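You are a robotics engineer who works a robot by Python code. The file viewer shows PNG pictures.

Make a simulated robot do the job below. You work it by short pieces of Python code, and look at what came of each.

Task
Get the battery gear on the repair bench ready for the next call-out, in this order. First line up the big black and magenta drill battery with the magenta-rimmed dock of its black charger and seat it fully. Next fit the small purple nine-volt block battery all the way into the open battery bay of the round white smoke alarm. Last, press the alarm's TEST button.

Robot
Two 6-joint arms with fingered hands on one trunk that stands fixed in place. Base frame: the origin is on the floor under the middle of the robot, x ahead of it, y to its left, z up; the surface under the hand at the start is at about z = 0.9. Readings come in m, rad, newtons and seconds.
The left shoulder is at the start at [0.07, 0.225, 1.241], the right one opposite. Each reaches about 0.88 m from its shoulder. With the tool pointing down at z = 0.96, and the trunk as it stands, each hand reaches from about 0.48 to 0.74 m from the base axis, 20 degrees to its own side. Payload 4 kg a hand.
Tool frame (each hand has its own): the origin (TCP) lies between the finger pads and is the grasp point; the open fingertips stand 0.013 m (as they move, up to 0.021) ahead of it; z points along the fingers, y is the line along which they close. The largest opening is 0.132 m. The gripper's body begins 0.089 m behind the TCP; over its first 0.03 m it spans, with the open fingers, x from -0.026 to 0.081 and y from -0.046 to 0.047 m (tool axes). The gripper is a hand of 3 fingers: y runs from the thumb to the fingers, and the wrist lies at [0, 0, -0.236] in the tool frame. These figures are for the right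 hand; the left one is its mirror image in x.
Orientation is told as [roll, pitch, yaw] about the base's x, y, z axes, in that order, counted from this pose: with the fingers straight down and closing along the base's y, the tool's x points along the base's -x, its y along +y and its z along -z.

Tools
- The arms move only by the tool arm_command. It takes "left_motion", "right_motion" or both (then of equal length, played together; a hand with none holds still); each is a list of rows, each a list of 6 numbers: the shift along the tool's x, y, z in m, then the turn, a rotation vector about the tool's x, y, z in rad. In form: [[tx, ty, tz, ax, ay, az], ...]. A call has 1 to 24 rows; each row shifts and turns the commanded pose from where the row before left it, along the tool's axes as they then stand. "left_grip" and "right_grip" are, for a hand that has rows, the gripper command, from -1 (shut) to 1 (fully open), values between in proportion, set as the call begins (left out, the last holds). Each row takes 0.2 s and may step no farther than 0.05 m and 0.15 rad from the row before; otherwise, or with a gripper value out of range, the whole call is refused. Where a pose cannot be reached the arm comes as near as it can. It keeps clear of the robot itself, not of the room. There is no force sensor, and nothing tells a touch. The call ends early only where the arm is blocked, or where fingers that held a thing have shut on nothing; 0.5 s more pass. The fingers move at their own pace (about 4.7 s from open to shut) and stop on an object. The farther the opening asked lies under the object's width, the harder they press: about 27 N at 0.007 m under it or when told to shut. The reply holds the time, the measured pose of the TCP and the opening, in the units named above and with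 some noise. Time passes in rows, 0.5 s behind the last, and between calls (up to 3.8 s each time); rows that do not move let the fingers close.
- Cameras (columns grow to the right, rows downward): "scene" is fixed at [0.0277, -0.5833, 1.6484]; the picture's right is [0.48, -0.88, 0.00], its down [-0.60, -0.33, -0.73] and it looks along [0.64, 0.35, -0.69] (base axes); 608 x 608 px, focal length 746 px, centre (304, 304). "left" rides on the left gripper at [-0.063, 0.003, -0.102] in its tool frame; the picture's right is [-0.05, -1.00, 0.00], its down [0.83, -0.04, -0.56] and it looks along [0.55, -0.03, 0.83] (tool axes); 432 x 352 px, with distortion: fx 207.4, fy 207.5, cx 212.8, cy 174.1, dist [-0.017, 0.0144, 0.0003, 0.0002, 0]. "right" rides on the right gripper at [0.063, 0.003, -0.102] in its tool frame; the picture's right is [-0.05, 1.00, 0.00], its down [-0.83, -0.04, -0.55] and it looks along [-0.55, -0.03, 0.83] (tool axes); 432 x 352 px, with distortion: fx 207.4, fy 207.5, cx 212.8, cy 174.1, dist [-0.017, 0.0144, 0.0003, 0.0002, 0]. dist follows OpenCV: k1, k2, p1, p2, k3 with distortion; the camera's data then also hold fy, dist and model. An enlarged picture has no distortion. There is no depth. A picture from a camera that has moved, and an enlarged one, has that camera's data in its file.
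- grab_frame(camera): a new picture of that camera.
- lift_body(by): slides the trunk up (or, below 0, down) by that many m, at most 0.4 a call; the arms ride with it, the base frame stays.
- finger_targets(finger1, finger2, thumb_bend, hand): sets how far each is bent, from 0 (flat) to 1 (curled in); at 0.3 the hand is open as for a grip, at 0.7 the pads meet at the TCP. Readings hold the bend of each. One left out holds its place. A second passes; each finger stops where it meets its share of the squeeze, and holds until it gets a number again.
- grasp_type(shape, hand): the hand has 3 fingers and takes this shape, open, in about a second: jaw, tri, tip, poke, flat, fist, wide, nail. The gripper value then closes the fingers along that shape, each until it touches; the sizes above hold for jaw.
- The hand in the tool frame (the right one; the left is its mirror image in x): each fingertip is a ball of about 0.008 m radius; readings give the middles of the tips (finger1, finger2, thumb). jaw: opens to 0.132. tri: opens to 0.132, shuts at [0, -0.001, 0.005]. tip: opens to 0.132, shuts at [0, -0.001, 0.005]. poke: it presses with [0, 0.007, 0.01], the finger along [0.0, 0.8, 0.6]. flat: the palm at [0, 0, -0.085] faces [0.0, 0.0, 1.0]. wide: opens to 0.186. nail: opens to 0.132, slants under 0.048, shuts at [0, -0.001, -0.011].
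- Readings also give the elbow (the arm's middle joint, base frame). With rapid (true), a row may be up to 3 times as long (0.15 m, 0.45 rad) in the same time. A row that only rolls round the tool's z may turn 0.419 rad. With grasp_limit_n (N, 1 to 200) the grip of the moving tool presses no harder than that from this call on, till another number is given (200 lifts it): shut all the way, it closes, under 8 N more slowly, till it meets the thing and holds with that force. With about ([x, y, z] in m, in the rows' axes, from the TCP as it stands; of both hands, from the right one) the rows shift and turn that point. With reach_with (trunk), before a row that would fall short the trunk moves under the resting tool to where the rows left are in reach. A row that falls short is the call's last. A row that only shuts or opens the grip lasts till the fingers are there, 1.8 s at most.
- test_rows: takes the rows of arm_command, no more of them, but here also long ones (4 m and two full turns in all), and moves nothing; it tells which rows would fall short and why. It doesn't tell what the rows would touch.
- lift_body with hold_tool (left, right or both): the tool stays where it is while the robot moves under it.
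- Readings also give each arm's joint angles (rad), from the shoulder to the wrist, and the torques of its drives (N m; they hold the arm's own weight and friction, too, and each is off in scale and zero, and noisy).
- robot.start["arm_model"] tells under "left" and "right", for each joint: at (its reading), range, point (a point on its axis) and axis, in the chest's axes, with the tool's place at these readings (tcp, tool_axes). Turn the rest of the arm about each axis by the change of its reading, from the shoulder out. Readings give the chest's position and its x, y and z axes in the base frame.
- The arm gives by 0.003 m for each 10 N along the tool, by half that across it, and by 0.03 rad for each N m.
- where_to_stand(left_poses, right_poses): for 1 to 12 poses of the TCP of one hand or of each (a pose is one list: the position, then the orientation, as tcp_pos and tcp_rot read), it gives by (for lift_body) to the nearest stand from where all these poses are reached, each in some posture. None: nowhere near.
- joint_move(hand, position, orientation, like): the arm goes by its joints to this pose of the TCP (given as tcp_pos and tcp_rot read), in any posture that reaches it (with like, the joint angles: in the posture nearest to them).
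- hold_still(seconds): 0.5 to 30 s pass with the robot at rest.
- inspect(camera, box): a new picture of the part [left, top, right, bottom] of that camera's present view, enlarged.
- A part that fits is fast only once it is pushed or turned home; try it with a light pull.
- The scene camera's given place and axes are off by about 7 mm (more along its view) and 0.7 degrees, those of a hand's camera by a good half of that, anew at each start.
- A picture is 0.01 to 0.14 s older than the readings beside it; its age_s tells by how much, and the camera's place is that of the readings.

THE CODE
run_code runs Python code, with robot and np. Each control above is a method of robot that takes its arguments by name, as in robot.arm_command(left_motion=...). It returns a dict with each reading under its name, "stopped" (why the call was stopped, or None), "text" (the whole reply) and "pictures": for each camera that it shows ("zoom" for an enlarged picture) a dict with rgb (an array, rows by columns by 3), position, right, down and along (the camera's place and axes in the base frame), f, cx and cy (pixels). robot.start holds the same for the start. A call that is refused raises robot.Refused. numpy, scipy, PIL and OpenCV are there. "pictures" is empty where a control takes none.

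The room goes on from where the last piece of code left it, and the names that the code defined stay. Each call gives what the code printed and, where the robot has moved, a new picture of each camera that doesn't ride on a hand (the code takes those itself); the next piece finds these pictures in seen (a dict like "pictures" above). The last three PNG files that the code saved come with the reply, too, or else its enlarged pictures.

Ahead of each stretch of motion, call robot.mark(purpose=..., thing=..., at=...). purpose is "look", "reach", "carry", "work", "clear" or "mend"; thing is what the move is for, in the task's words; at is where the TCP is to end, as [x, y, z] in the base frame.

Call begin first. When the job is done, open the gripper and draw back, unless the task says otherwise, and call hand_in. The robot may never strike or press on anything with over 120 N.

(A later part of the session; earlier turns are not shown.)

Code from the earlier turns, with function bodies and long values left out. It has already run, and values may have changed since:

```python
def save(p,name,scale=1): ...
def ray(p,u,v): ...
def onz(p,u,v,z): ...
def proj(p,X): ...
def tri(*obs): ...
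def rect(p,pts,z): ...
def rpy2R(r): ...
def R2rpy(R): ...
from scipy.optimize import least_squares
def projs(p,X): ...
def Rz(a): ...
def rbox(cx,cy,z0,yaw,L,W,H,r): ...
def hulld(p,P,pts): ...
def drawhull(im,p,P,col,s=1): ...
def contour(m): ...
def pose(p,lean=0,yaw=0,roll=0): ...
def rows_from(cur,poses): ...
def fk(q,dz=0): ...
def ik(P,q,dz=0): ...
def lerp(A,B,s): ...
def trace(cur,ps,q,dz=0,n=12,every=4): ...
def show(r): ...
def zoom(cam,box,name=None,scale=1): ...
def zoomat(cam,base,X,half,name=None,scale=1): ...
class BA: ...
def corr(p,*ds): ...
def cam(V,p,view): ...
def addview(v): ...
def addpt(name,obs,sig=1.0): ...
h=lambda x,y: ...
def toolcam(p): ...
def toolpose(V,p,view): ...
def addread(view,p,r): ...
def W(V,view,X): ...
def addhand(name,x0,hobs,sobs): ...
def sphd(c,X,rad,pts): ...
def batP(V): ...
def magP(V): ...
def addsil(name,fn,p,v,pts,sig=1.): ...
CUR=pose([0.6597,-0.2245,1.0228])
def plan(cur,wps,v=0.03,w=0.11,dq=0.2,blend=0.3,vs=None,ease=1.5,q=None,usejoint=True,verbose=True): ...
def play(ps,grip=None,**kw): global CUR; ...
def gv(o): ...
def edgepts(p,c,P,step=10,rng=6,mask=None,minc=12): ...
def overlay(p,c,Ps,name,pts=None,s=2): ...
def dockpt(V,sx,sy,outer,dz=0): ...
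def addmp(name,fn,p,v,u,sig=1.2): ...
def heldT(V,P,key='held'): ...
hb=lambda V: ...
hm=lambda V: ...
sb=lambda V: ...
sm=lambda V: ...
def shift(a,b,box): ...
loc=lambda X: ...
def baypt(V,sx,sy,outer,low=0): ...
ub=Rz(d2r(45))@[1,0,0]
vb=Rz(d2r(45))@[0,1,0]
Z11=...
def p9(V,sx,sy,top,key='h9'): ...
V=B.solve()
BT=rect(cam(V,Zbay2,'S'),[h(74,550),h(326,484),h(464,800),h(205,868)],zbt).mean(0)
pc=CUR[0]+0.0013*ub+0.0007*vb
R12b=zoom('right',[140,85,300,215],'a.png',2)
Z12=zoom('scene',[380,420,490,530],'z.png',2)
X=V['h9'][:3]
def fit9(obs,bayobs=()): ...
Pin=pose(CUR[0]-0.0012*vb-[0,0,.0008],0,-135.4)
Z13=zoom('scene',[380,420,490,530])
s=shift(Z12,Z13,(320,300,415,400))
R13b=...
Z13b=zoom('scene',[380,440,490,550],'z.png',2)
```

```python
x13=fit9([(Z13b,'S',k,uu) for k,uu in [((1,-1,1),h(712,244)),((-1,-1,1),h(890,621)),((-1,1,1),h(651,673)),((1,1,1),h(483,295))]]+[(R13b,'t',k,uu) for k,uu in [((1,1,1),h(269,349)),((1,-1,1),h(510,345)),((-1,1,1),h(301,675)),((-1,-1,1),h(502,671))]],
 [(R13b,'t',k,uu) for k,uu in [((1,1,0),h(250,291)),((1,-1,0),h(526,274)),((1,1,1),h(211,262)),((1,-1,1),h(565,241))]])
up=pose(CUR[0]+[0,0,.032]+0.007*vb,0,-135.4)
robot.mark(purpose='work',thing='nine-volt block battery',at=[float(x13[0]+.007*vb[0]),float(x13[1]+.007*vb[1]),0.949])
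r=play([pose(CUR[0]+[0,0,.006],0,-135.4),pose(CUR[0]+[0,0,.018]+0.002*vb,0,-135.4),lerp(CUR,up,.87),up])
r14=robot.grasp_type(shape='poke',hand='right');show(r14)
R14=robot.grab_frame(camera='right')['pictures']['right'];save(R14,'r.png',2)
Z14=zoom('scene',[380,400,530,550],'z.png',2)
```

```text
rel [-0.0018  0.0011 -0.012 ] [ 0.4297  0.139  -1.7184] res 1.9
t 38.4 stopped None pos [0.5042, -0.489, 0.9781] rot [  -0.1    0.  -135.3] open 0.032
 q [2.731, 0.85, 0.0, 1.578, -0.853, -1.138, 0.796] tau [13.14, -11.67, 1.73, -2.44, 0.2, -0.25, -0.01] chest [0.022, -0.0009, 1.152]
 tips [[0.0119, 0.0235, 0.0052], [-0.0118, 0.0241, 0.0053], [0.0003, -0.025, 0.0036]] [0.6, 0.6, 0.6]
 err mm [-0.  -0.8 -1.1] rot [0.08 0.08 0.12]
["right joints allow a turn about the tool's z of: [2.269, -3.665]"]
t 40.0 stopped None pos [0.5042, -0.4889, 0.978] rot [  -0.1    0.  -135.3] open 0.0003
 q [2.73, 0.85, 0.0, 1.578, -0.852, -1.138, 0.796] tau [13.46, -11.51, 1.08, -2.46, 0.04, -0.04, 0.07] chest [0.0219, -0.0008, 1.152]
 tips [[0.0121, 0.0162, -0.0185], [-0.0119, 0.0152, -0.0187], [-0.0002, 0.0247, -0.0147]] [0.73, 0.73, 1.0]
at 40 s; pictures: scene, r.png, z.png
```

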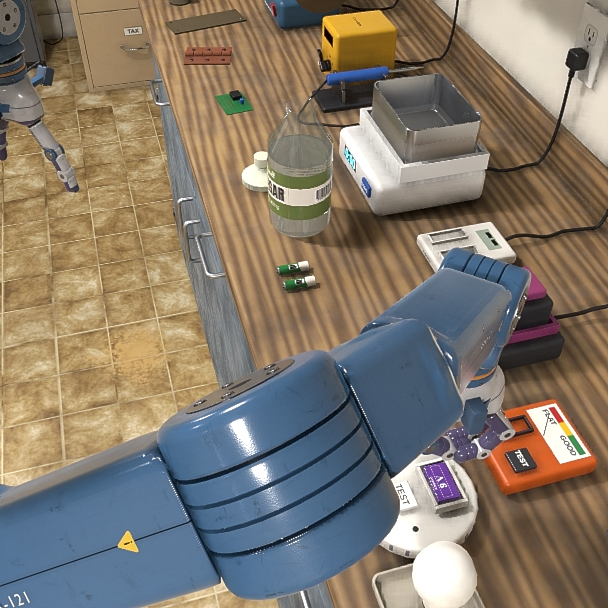

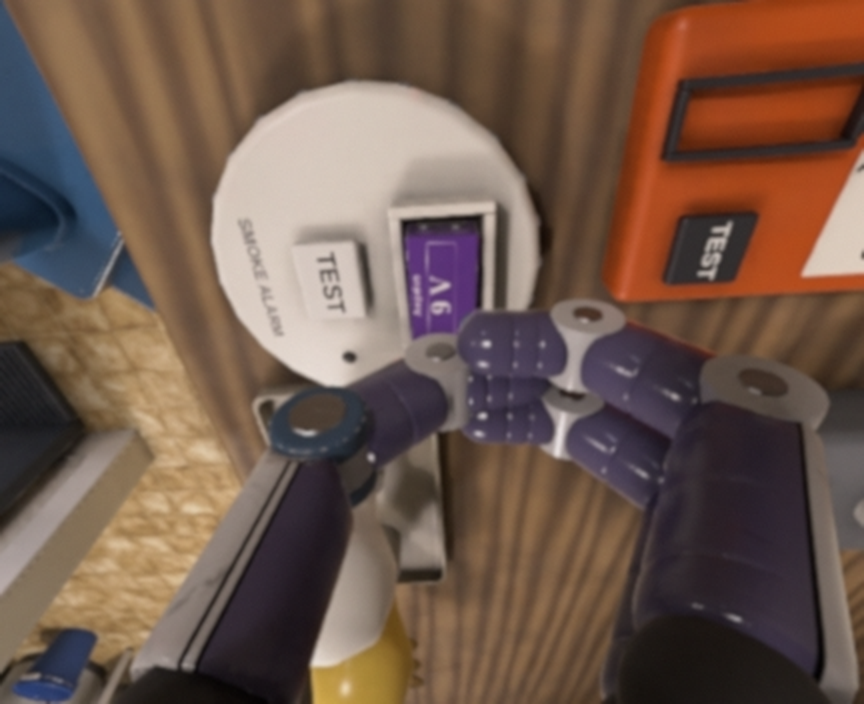

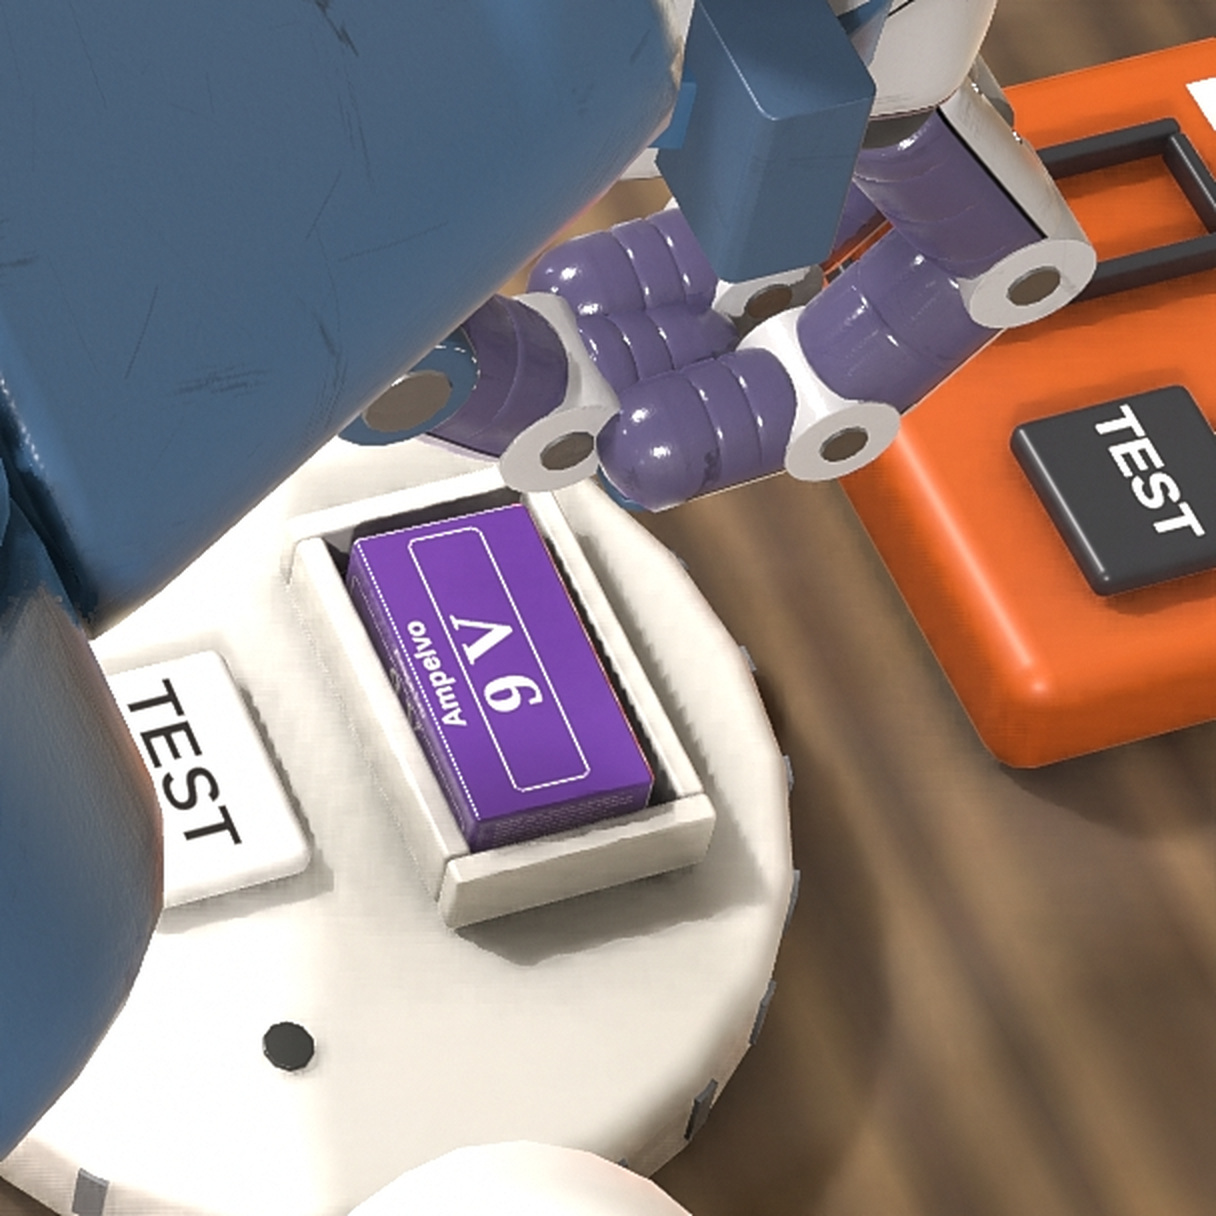

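```python
print(r14['text'])
g=robot.grab_frame(camera='right');print(g['text'])
R14b=zoom('right',[140,120,340,280],'a.png',2)
```

```text
time: 40.0
left_tcp_pos: [0.6594, 0.2258, 1.0224]
left_tcp_rot: [0.0, -0.001, 0.002]
left_opening: 0.1321
left_shape: jaw
left_bend: [0.3, 0.3, 0.3]
left_fingertips: [[-0.0116, 0.0743, 0.0055], [0.0122, 0.074, 0.0048], [0.0006, -0.0754, 0.0037]]
left_joint angles: [2.321, 0.0, 0.0, 1.094, 0.0, -1.21, 1.573]
left_joint torques: [22.77, -0.29, 0.74, -6.86, -0.04, 0.12, -0.1]
left_elbow: [0.3246, 0.2246, 1.352]
right_tcp_pos: [0.5042, -0.4889, 0.978]
right_tcp_rot: [-0.002, 0.0, -2.361]
right_opening: 0.0003
right_shape: poke
right_bend: [0.73, 0.73, 1.0]
right_fingertips: [[0.0121, 0.0162, -0.0185], [-0.0119, 0.0152, -0.0187], [-0.0002, 0.0247, -0.0147]]
right_joint angles: [2.73, 0.85, 0.0, 1.578, -0.852, -1.138, 0.796]
right_joint torques: [13.46, -11.51, 1.08, -2.46, 0.04, -0.04, 0.07]
right_elbow: [0.1847, -0.4684, 1.3379]
trunk travel left (down, up): [-0.684, 0.156]
chest position: [0.0219, -0.0008, 1.152]
chest axes: [[0.9998, 0.0, -0.0192], [0.0, 1.0, 0.0], [0.0192, 0.0, 0.9998]]
taken
at 40 s; pictures: a.png
```

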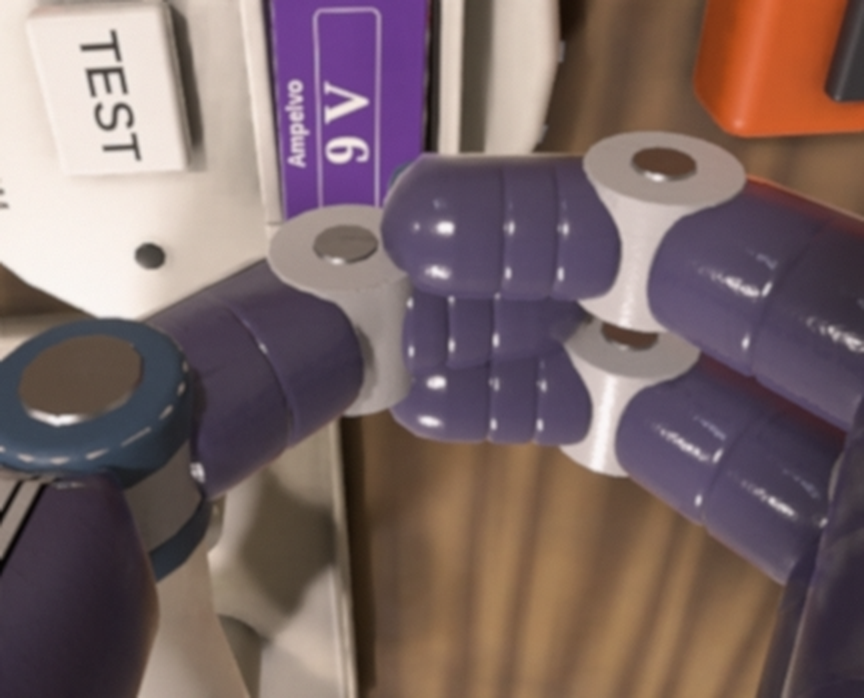

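```python
r15=play([pose(CUR[0]-[0,0,d],0,-135.4) for d in (.002,.005,.008,.010)],grip=1,grasp_limit_n=200)
R15=robot.grab_frame(camera='right')['pictures']['right'];save(R15,'r.png',2)
```

```text
t 41.3 stopped None pos [0.5027, -0.4888, 0.9679] rot [  -0.1    0.  -135.3] open 0.0003
 q [2.717, 0.862, 0.0, 1.588, -0.867, -1.117, 0.805] tau [14.27, -10.89, 1.3, -1.96, 0.04, -0.15, 0.07] chest [0.0219, -0.0007, 1.152]
 tips [[0.0119, 0.0185, -0.0221], [-0.0119, 0.0177, -0.022], [-0.0004, 0.0261, -0.0199]] [0.72, 0.72, 1.0]
 err mm [-1.5 -0.6 -1.3] rot [0.08 0.08 0.12]
["right joints allow a turn about the tool's z of: [2.269, -3.665]"]
at 41 s; pictures: scene, r.png
```

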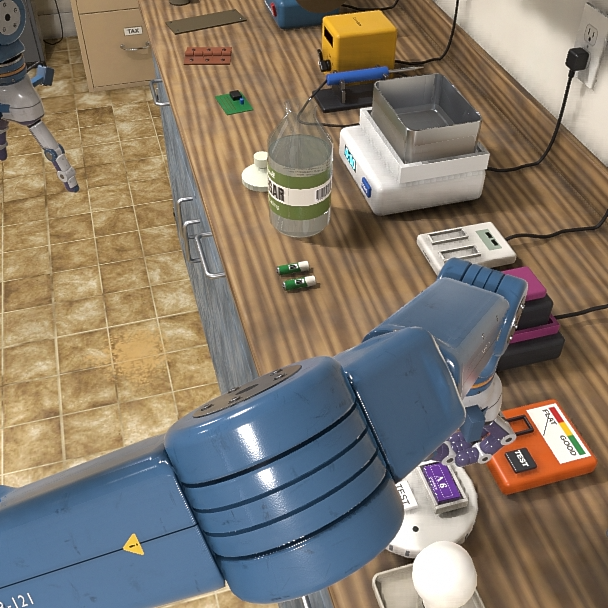

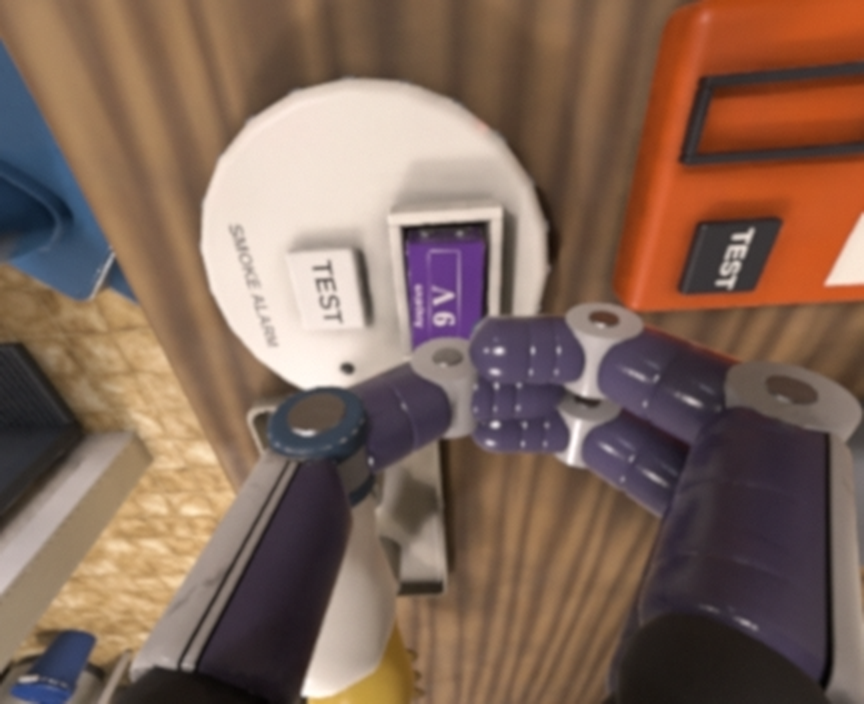

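```python
robot.mark(purpose='mend',thing='pressing finger, caught between the other fingers',at=CUR[0].tolist())
r=robot.grasp_type(shape='jaw',hand='right');show(r)
if r['right_opening']>0.09:
    r16=robot.grasp_type(shape='poke',hand='right');show(r16)
R16=robot.grab_frame(camera='right')['pictures']['right'];save(R16,'r.png',2)
Z16=zoom('scene',[380,400,530,550],'z.png',2)
```

```text
t 42.2 stopped None pos [0.5027, -0.4888, 0.968] rot [  -0.1    0.  -135.3] open 0.1321
 q [2.717, 0.862, 0.0, 1.588, -0.867, -1.117, 0.805] tau [13.99, -11.76, 1.59, -2.44, 0.14, -0.18, 0.0] chest [0.0219, -0.0008, 1.152]
 tips [[0.0116, 0.0731, 0.007], [-0.0126, 0.0765, 0.0059], [0.0, -0.0756, 0.0046]] [0.28, 0.27, 0.3]
t 43.8 stopped None pos [0.5027, -0.4888, 0.9681] rot [  -0.1    0.  -135.3] open 0.0
 q [2.717, 0.862, 0.0, 1.588, -0.867, -1.117, 0.805] tau [14.38, -11.7, 1.41, -1.96, 0.01, -0.05, -0.01] chest [0.0219, -0.0008, 1.152]
 tips [[0.0119, 0.0148, -0.0197], [-0.0122, 0.0169, -0.0196], [-0.0002, 0.0259, -0.0156]] [0.73, 0.72, 1.0]
at 44 s; pictures: scene, r.png, z.png
```

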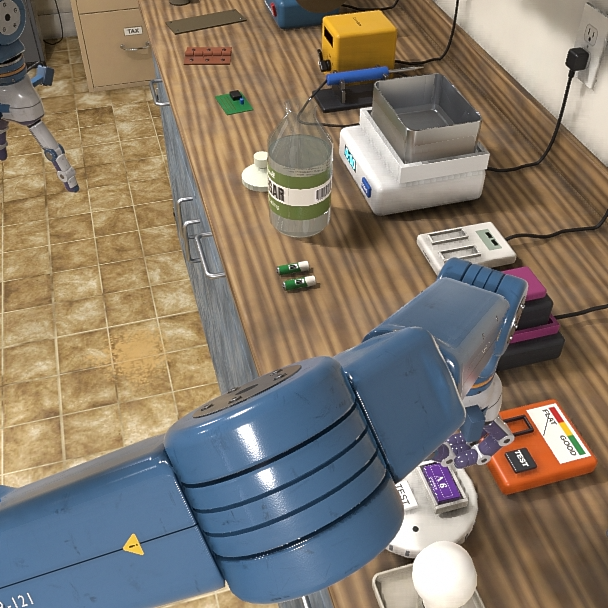

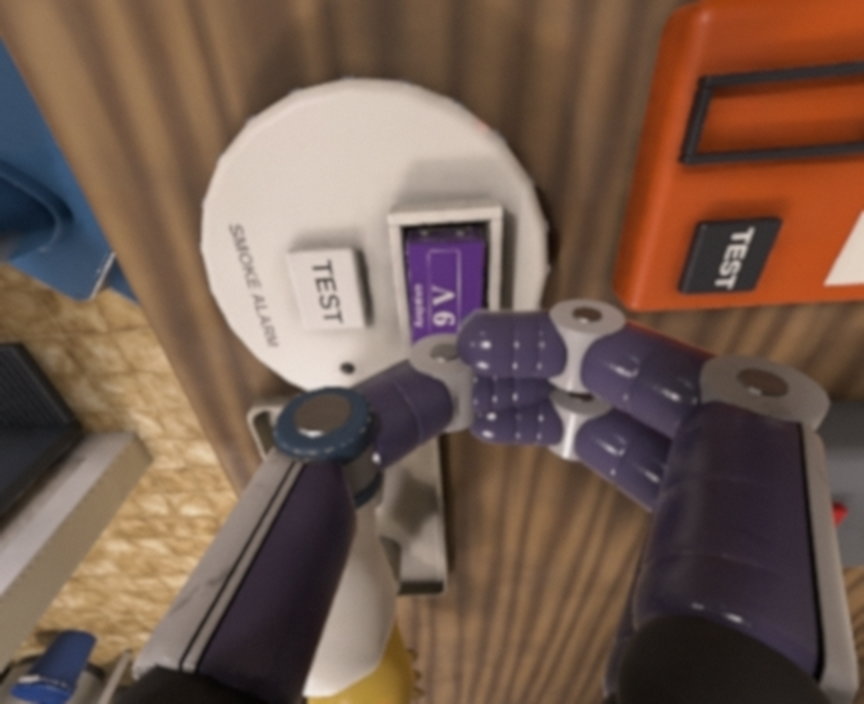

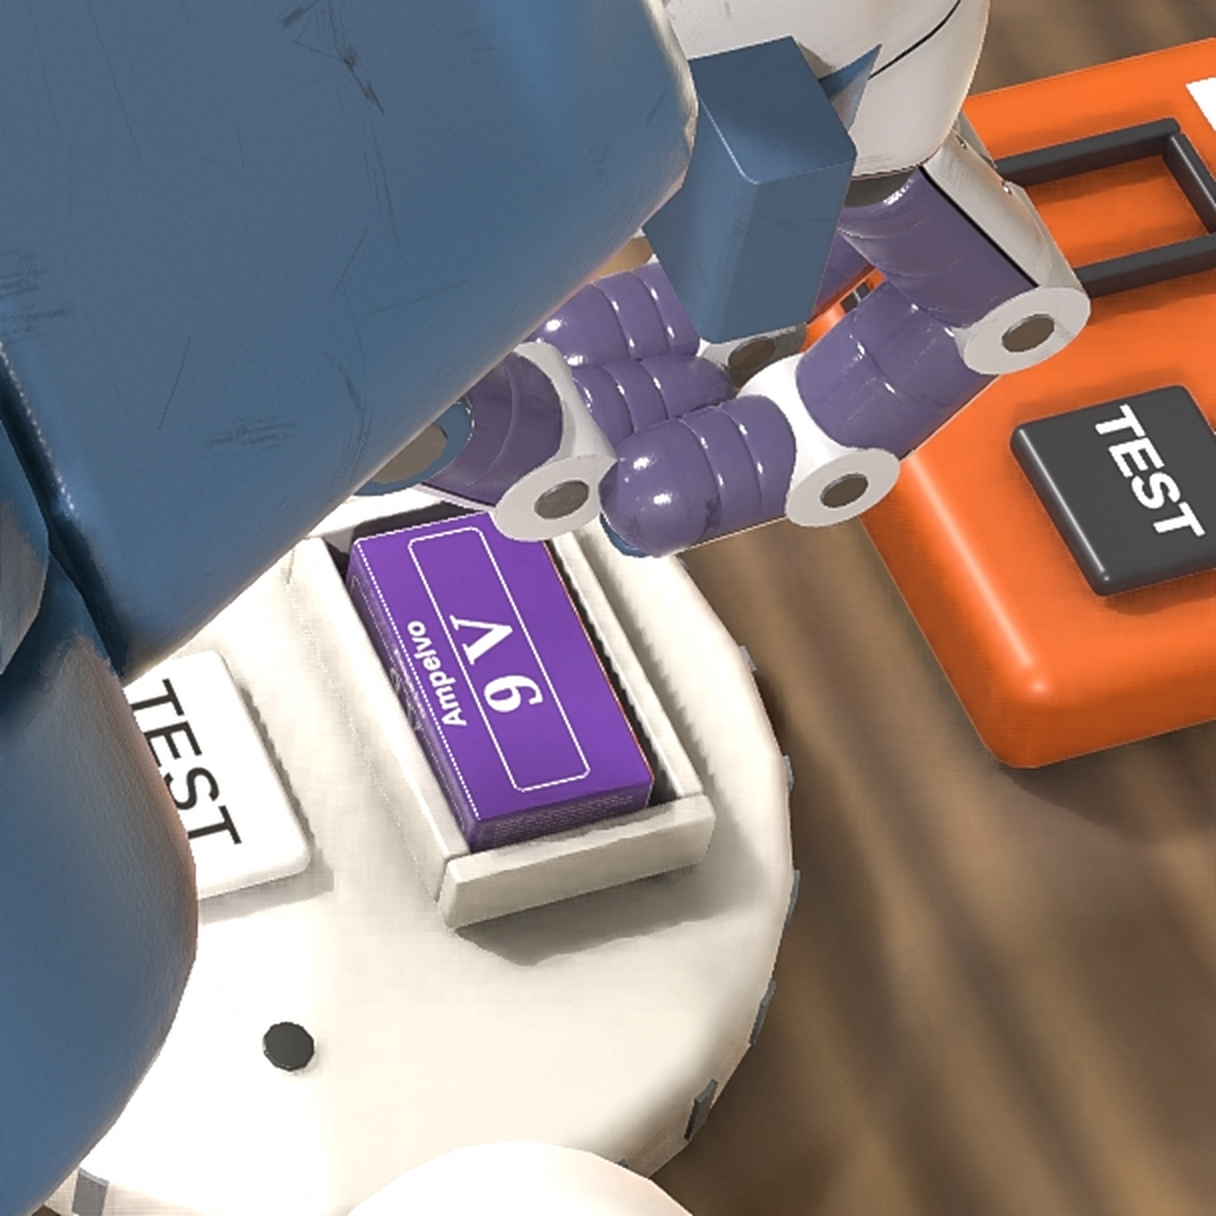

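```python
r17=robot.finger_targets(finger1=0.69,finger2=0.69,thumb_bend=0.69,hand='right');show(r17)
R17=robot.grab_frame(camera='right')['pictures']['right'];save(R17,'r.png',2)
Z17=zoom('scene',[380,400,530,550],'z.png',2)
```

```text
t 45.1 stopped None pos [0.5027, -0.4888, 0.9681] rot [  -0.1    0.  -135.3] open 0.0001
 q [2.717, 0.862, 0.0, 1.588, -0.867, -1.117, 0.805] tau [13.67, -11.92, 1.37, -2.1, 0.07, -0.13, 0.04] chest [0.0219, -0.0008, 1.152]
 tips [[0.0119, -0.0065, -0.0104], [-0.0121, -0.0057, -0.0092], [-0.0001, 0.0032, -0.006]] [0.8, 0.79, 0.76]
at 45 s; pictures: scene, r.png, z.png
```

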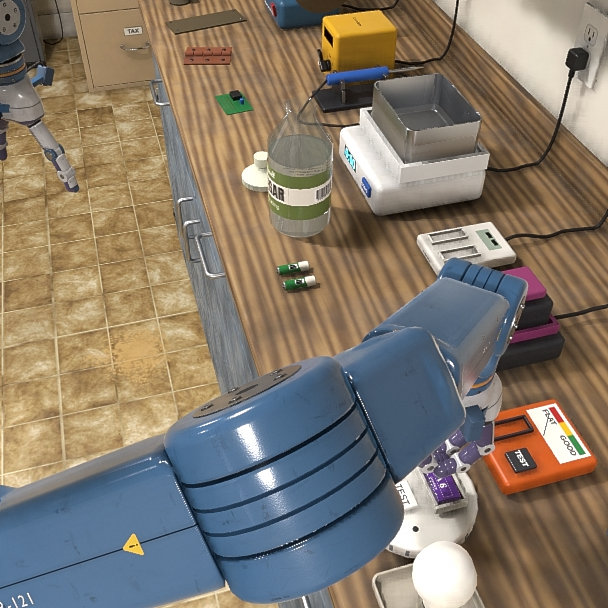

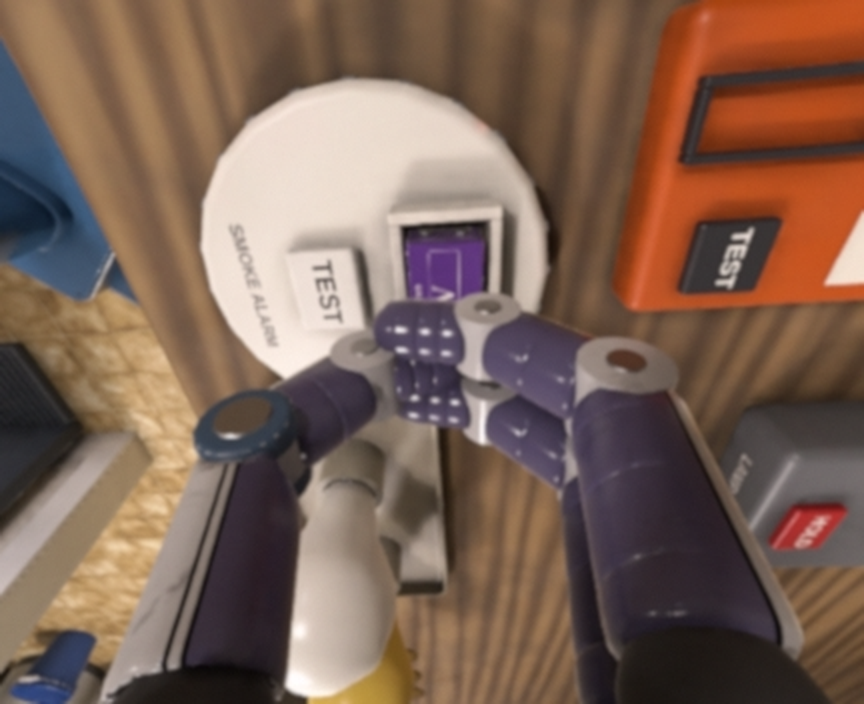

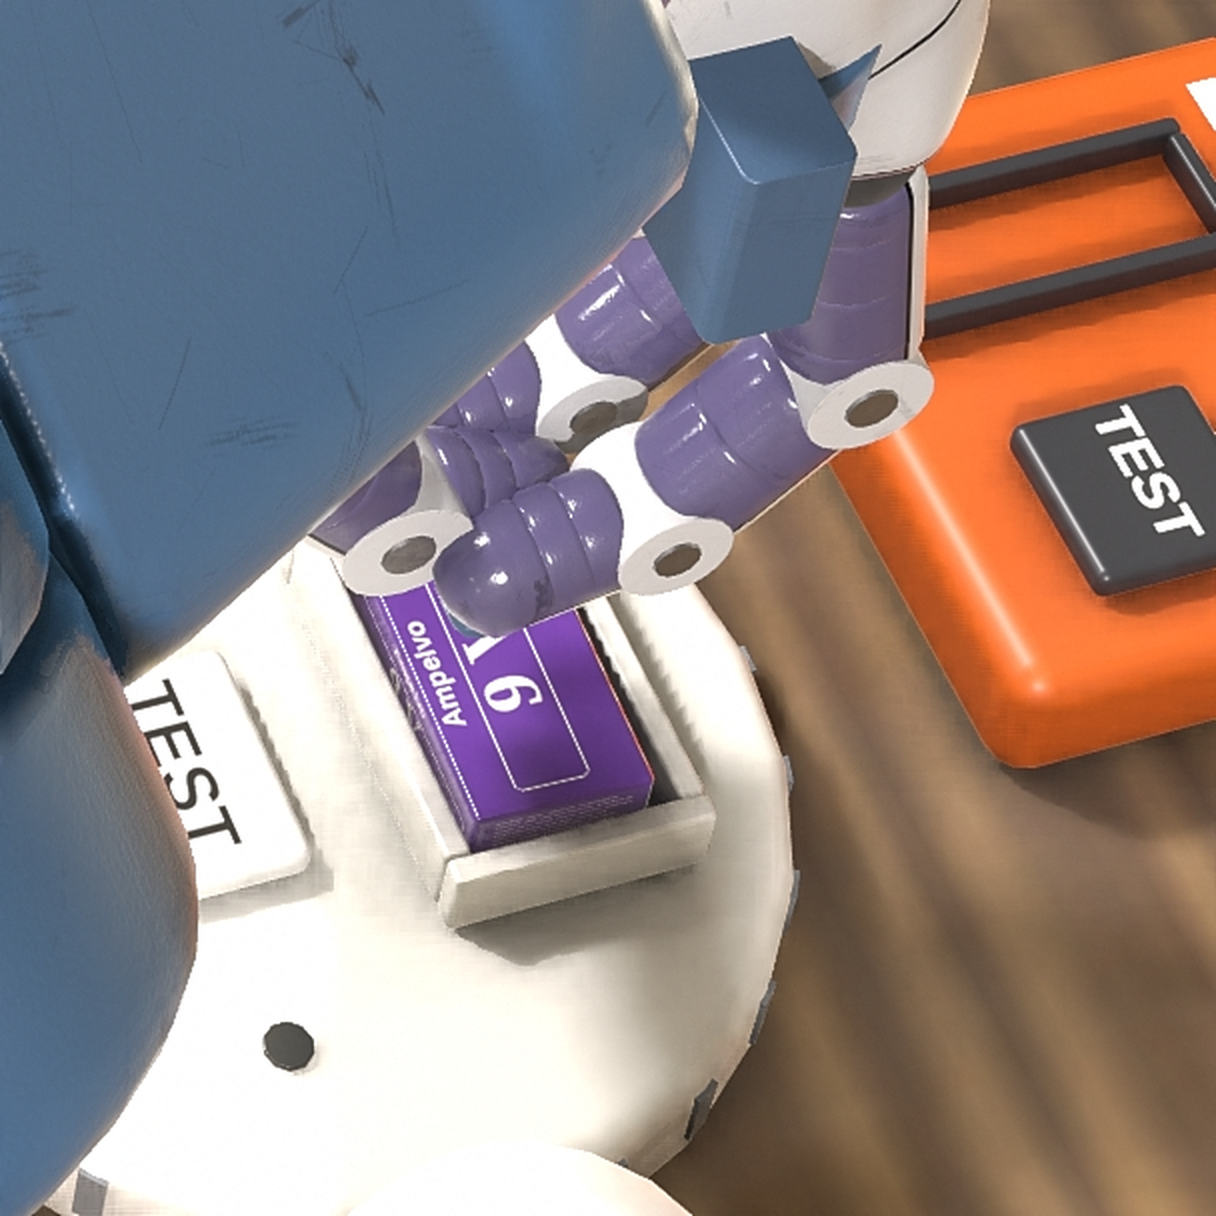

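```python
r=robot.grasp_type(shape='jaw',hand='right');show(r)
r18=robot.finger_targets(finger1=0.69,finger2=0.69,thumb_bend=0.69,hand='right');show(r18)
R18=robot.grab_frame(camera='right')['pictures']['right'];save(R18,'r.png',2)
Z18=zoom('scene',[380,400,530,550],'z.png',2)
```

```text
t 46.0 stopped None pos [0.5027, -0.4888, 0.968] rot [  -0.1    0.  -135.3] open 0.132
 q [2.717, 0.862, 0.0, 1.588, -0.867, -1.117, 0.805] tau [13.46, -11.65, 1.55, -1.81, -0.02, -0.15, -0.01] chest [0.0219, -0.0008, 1.152]
 tips [[0.0119, 0.0706, 0.0071], [-0.0118, 0.0724, 0.006], [0.0, -0.0739, 0.0044]] [0.32, 0.31, 0.31]
t 47.2 stopped None pos [0.5027, -0.4888, 0.9681] rot [  -0.1    0.  -135.3] open 0.0195
 q [2.717, 0.862, 0.0, 1.588, -0.867, -1.117, 0.805] tau [13.68, -11.52, 1.25, -1.9, 0.11, -0.23, 0.03] chest [0.0219, -0.0008, 1.152]
 tips [[0.0122, 0.0158, 0.0079], [-0.0117, 0.0156, 0.0082], [0.0005, -0.0162, 0.0084]] [0.65, 0.64, 0.69]
at 47 s; pictures: scene, r.png, z.png
```

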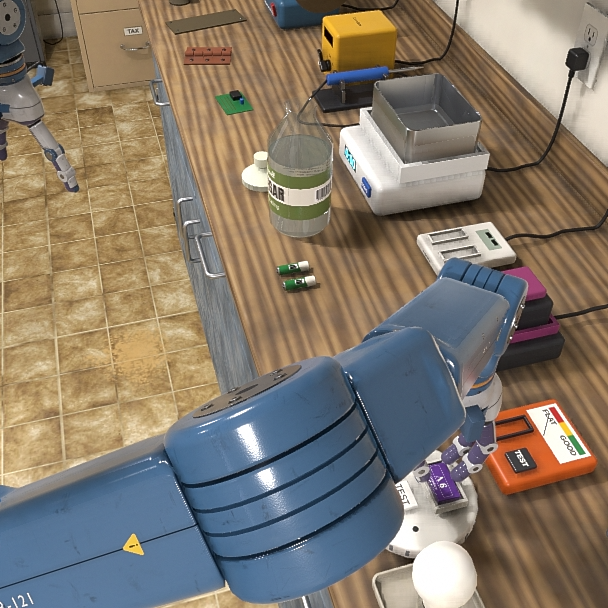

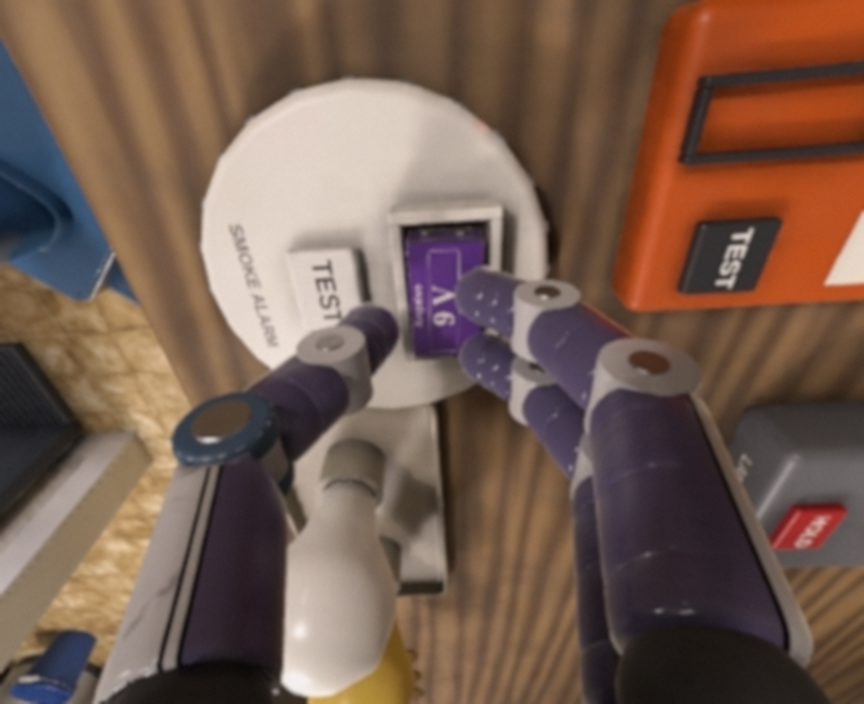

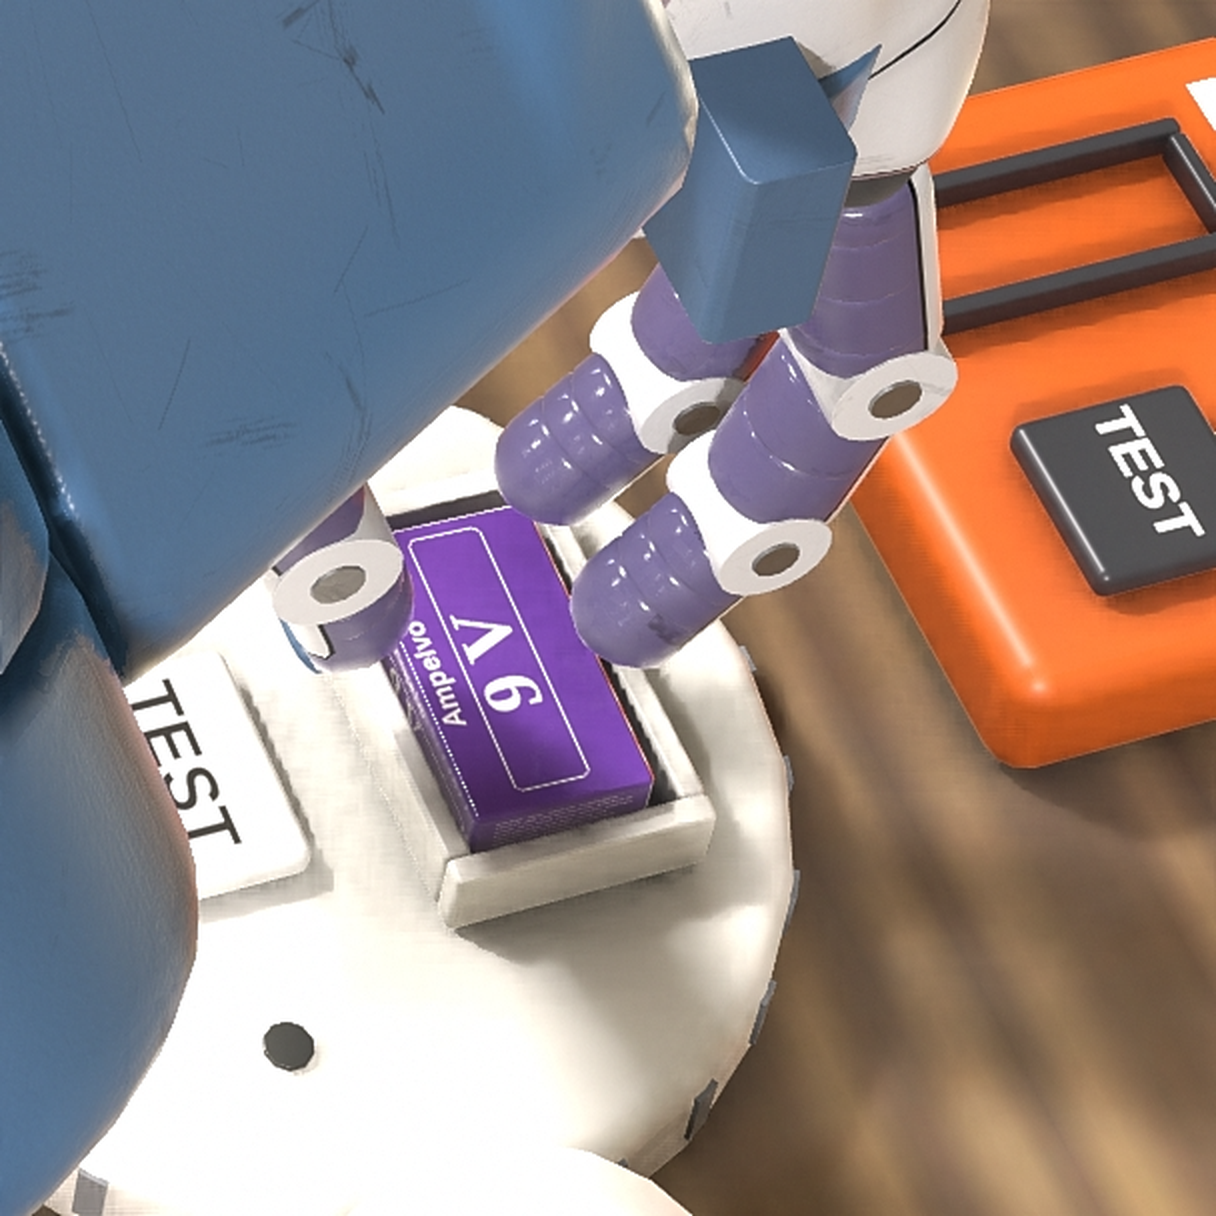

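```python
pp=np.array([x13[0]+.0012,x13[1]+.0003,0.961])
robot.mark(purpose='work',thing='nine-volt block battery',at=[float(pp[0]),float(pp[1]),0.951])
T=pose(pp,0,-135.4)
r19=play([lerp(CUR,T,s) for s in (.25,.6,.87,1)],grip=-1,grasp_limit_n=15)
R19=robot.grab_frame(camera='right')['pictures']['right'];save(R19,'r.png',2)
Z19=zoom('scene',[380,400,530,550],'z.png',2)
```

```text
t 48.5 stopped None pos [0.5061, -0.4943, 0.9596] rot [  -0.1    0.  -135.3] open 0.0002
 q [2.684, 0.86, 0.0, 1.564, -0.857, -1.103, 0.784] tau [13.94, -11.82, 0.73, -2.4, 0.06, -0.08, 0.05] chest [0.022, -0.0007, 1.152]
 tips [[0.0121, 0.005, 0.0051], [-0.0124, 0.0039, 0.0055], [-0.0001, -0.0038, 0.0041]] [0.71, 0.71, 0.7]
 err mm [-0.9 -0.5 -1.4] rot [0.08 0.08 0.12]
["right joints allow a turn about the tool's z of: [2.269, -3.665]"]
at 49 s; pictures: scene, r.png, z.png
```

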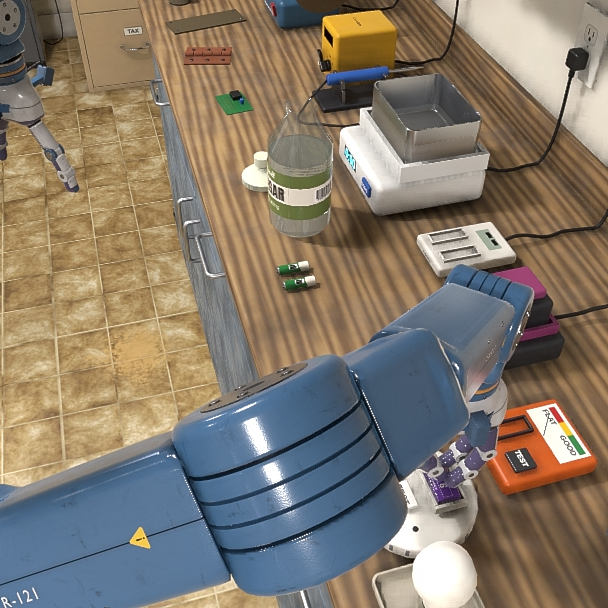

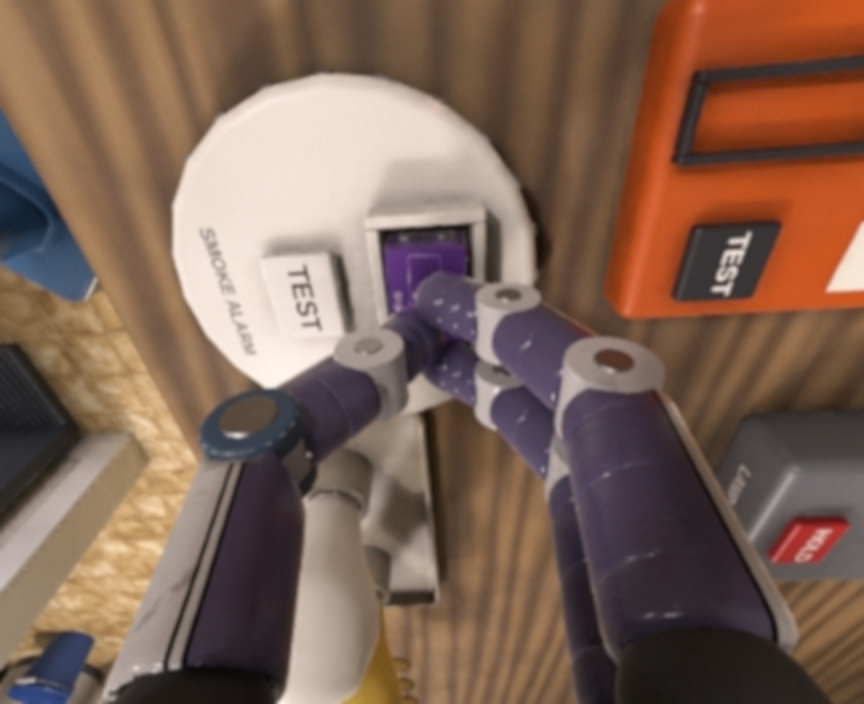

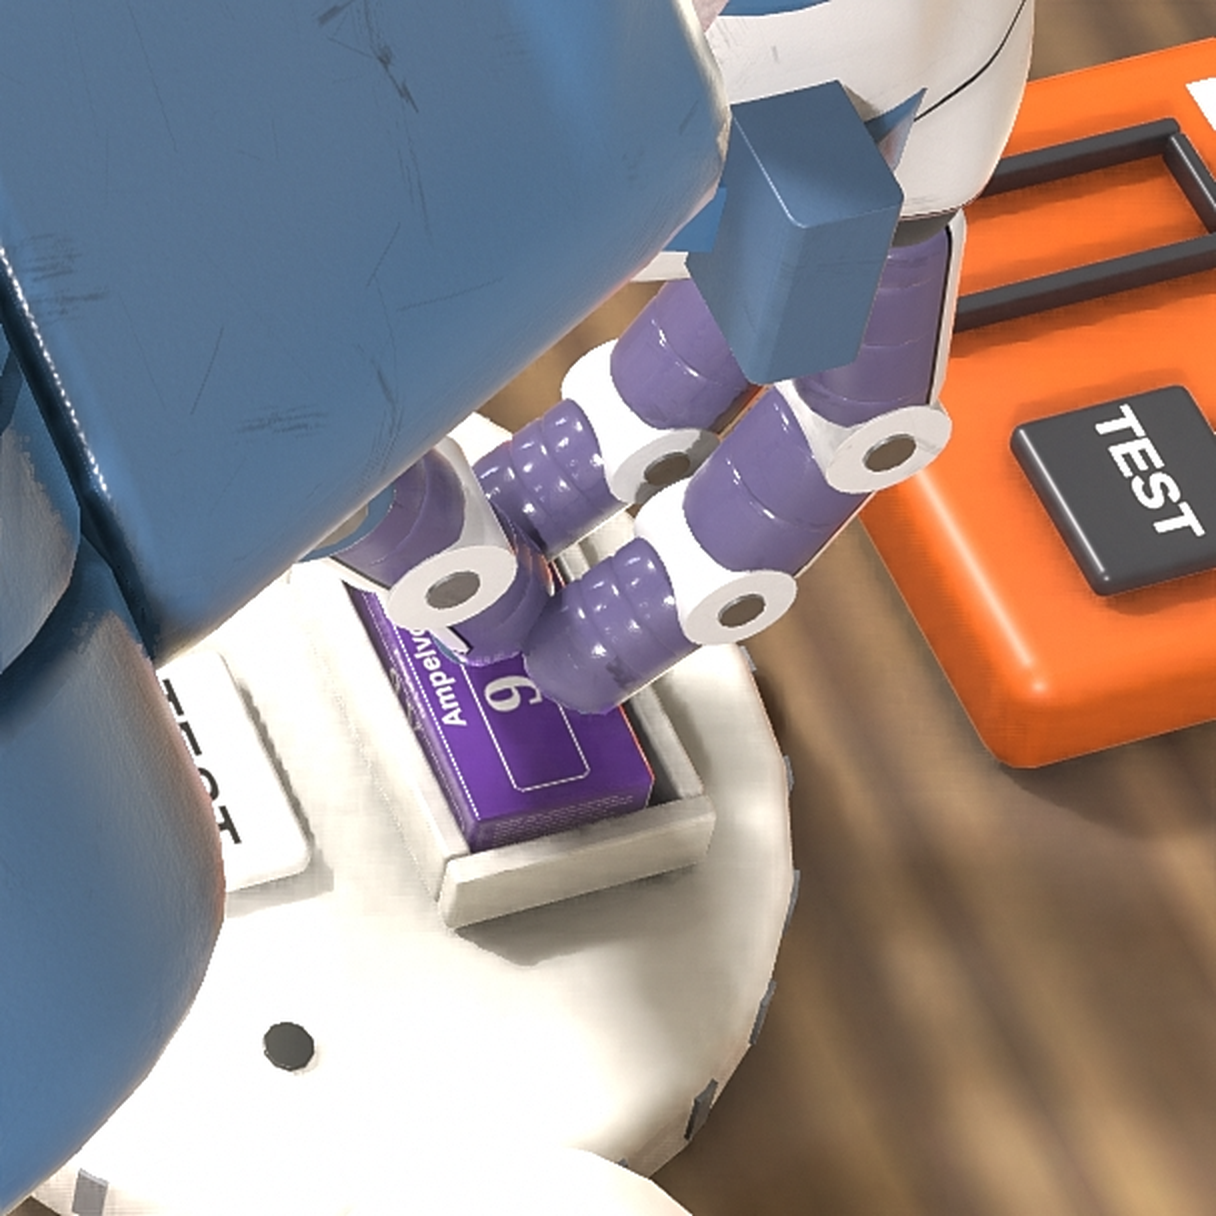

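```python
r20=play([pose([pp[0],pp[1],z],0,-135.4) for z in (.957,.953,.950,.947)])
Z20=zoom('scene',[380,400,530,550],'z.png',2)
print('block px',shift(Z19,Z20,(232,385,320,412)),'alarm px',shift(Z19,Z20,(120,500,170,545)))
```

```text
t 52.2 stopped None pos [0.5047, -0.4945, 0.9528] rot [   0.2   -0.1 -135.5] open 0.0002
 q [2.67, 0.867, 0.0, 1.569, -0.869, -1.08, 0.791] tau [8.41, -8.29, 0.71, -0.07, -0.04, -0.18, 0.0] chest [0.0213, 0.0011, 1.1518]
 tips [[0.012, 0.0026, 0.0032], [-0.0121, 0.0033, 0.0036], [0.0002, -0.0029, 0.0027]] [0.72, 0.72, 0.7]
 err mm [-2.3 -0.7  5.8] rot [-0.2  -0.04 -0.1 ]
["right joints allow a turn about the tool's z of: [2.269, -3.665]"]
block px [-0.08  0.32  0.71] alarm px [-0.05  0.14  0.99]
at 52 s; pictures: scene, z.png
```

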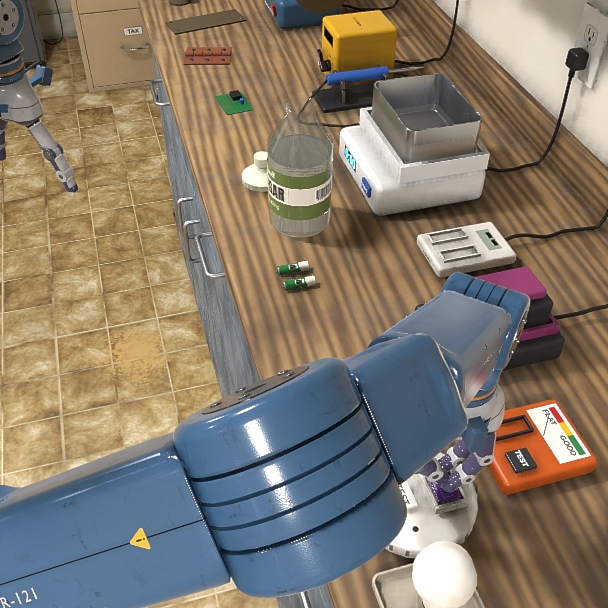

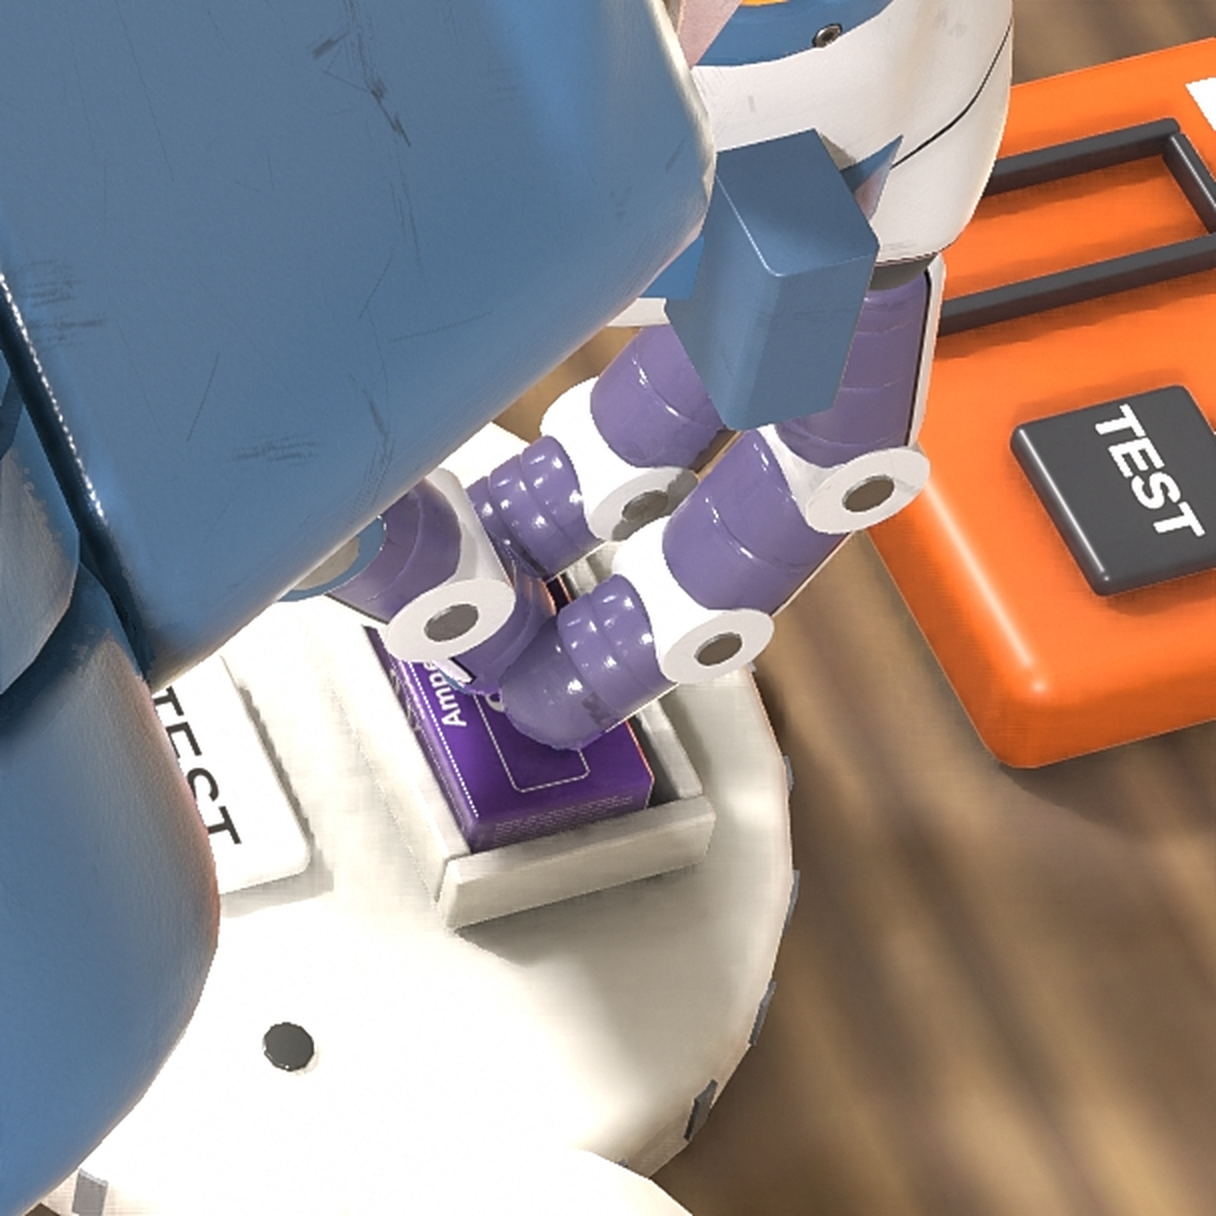

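```python
pt_=BT+0.002*vb+[0.0012,-0.0005,0]
PT_=lambda z:pose([pt_[0],pt_[1],z],0,-135.2)
ps=plan(CUR,[pose([pp[0],pp[1],.970],0,-135.4),PT_(.970),PT_(.952)],vs=[.012,.018,.009],blend=0.4,ease=1)+[PT_(z) for z in (.947,.943,.940,.937)]
t=robot.test_rows(right_motion=rows_from(CUR,ps))['text'];print(t)
if 'every row' in t:
    robot.mark(purpose='work',thing="smoke alarm's TEST button",at=PT_(.940)[0].tolist())
    r21=play(ps)
R21=robot.grab_frame(camera='right')['pictures']['right'];save(R21,'r.png',2)
R21b=zoom('right',[140,90,300,220],'a.png',2)
Z21=zoom('scene',[360,420,510,570],'z.png',2)
```

```text
rows 8 q end [ 2.69  0.84  0.    1.69 -0.89 -1.04  0.89] min [ 2.54  0.77  0.    1.47 -0.89 -1.09  0.71] max [ 2.72  0.84  0.    1.69 -0.73 -1.04  0.89]
every row is in reach
right fingertips at the last pose, as now bent (base frame): [[0.484, -0.454, 0.932], [0.467, -0.471, 0.932], [0.471, -0.459, 0.933]]
t 55.1 stopped None pos [0.4738, -0.4608, 0.938] rot [   0.1    0.1 -135.1] open 0.0002
 q [2.789, 0.972, 0.0, 1.78, -1.052, -1.087, 0.981] tau [8.83, -9.59, 1.37, -0.6, 0.11, -0.2, 0.04] chest [0.0216, 0.0009, 1.152]
 tips [[0.0124, 0.0028, 0.0046], [-0.0121, 0.0033, 0.0036], [0.0002, -0.0029, 0.0027]] [0.72, 0.72, 0.7]
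 err mm [-0.4 -0.6  1. ] rot [-0.04 -0.12  0.1 ]
["right joints allow a turn about the tool's z of: [2.094, -3.84]"]
at 55 s; pictures: scene, r.png, a.png, z.png
```

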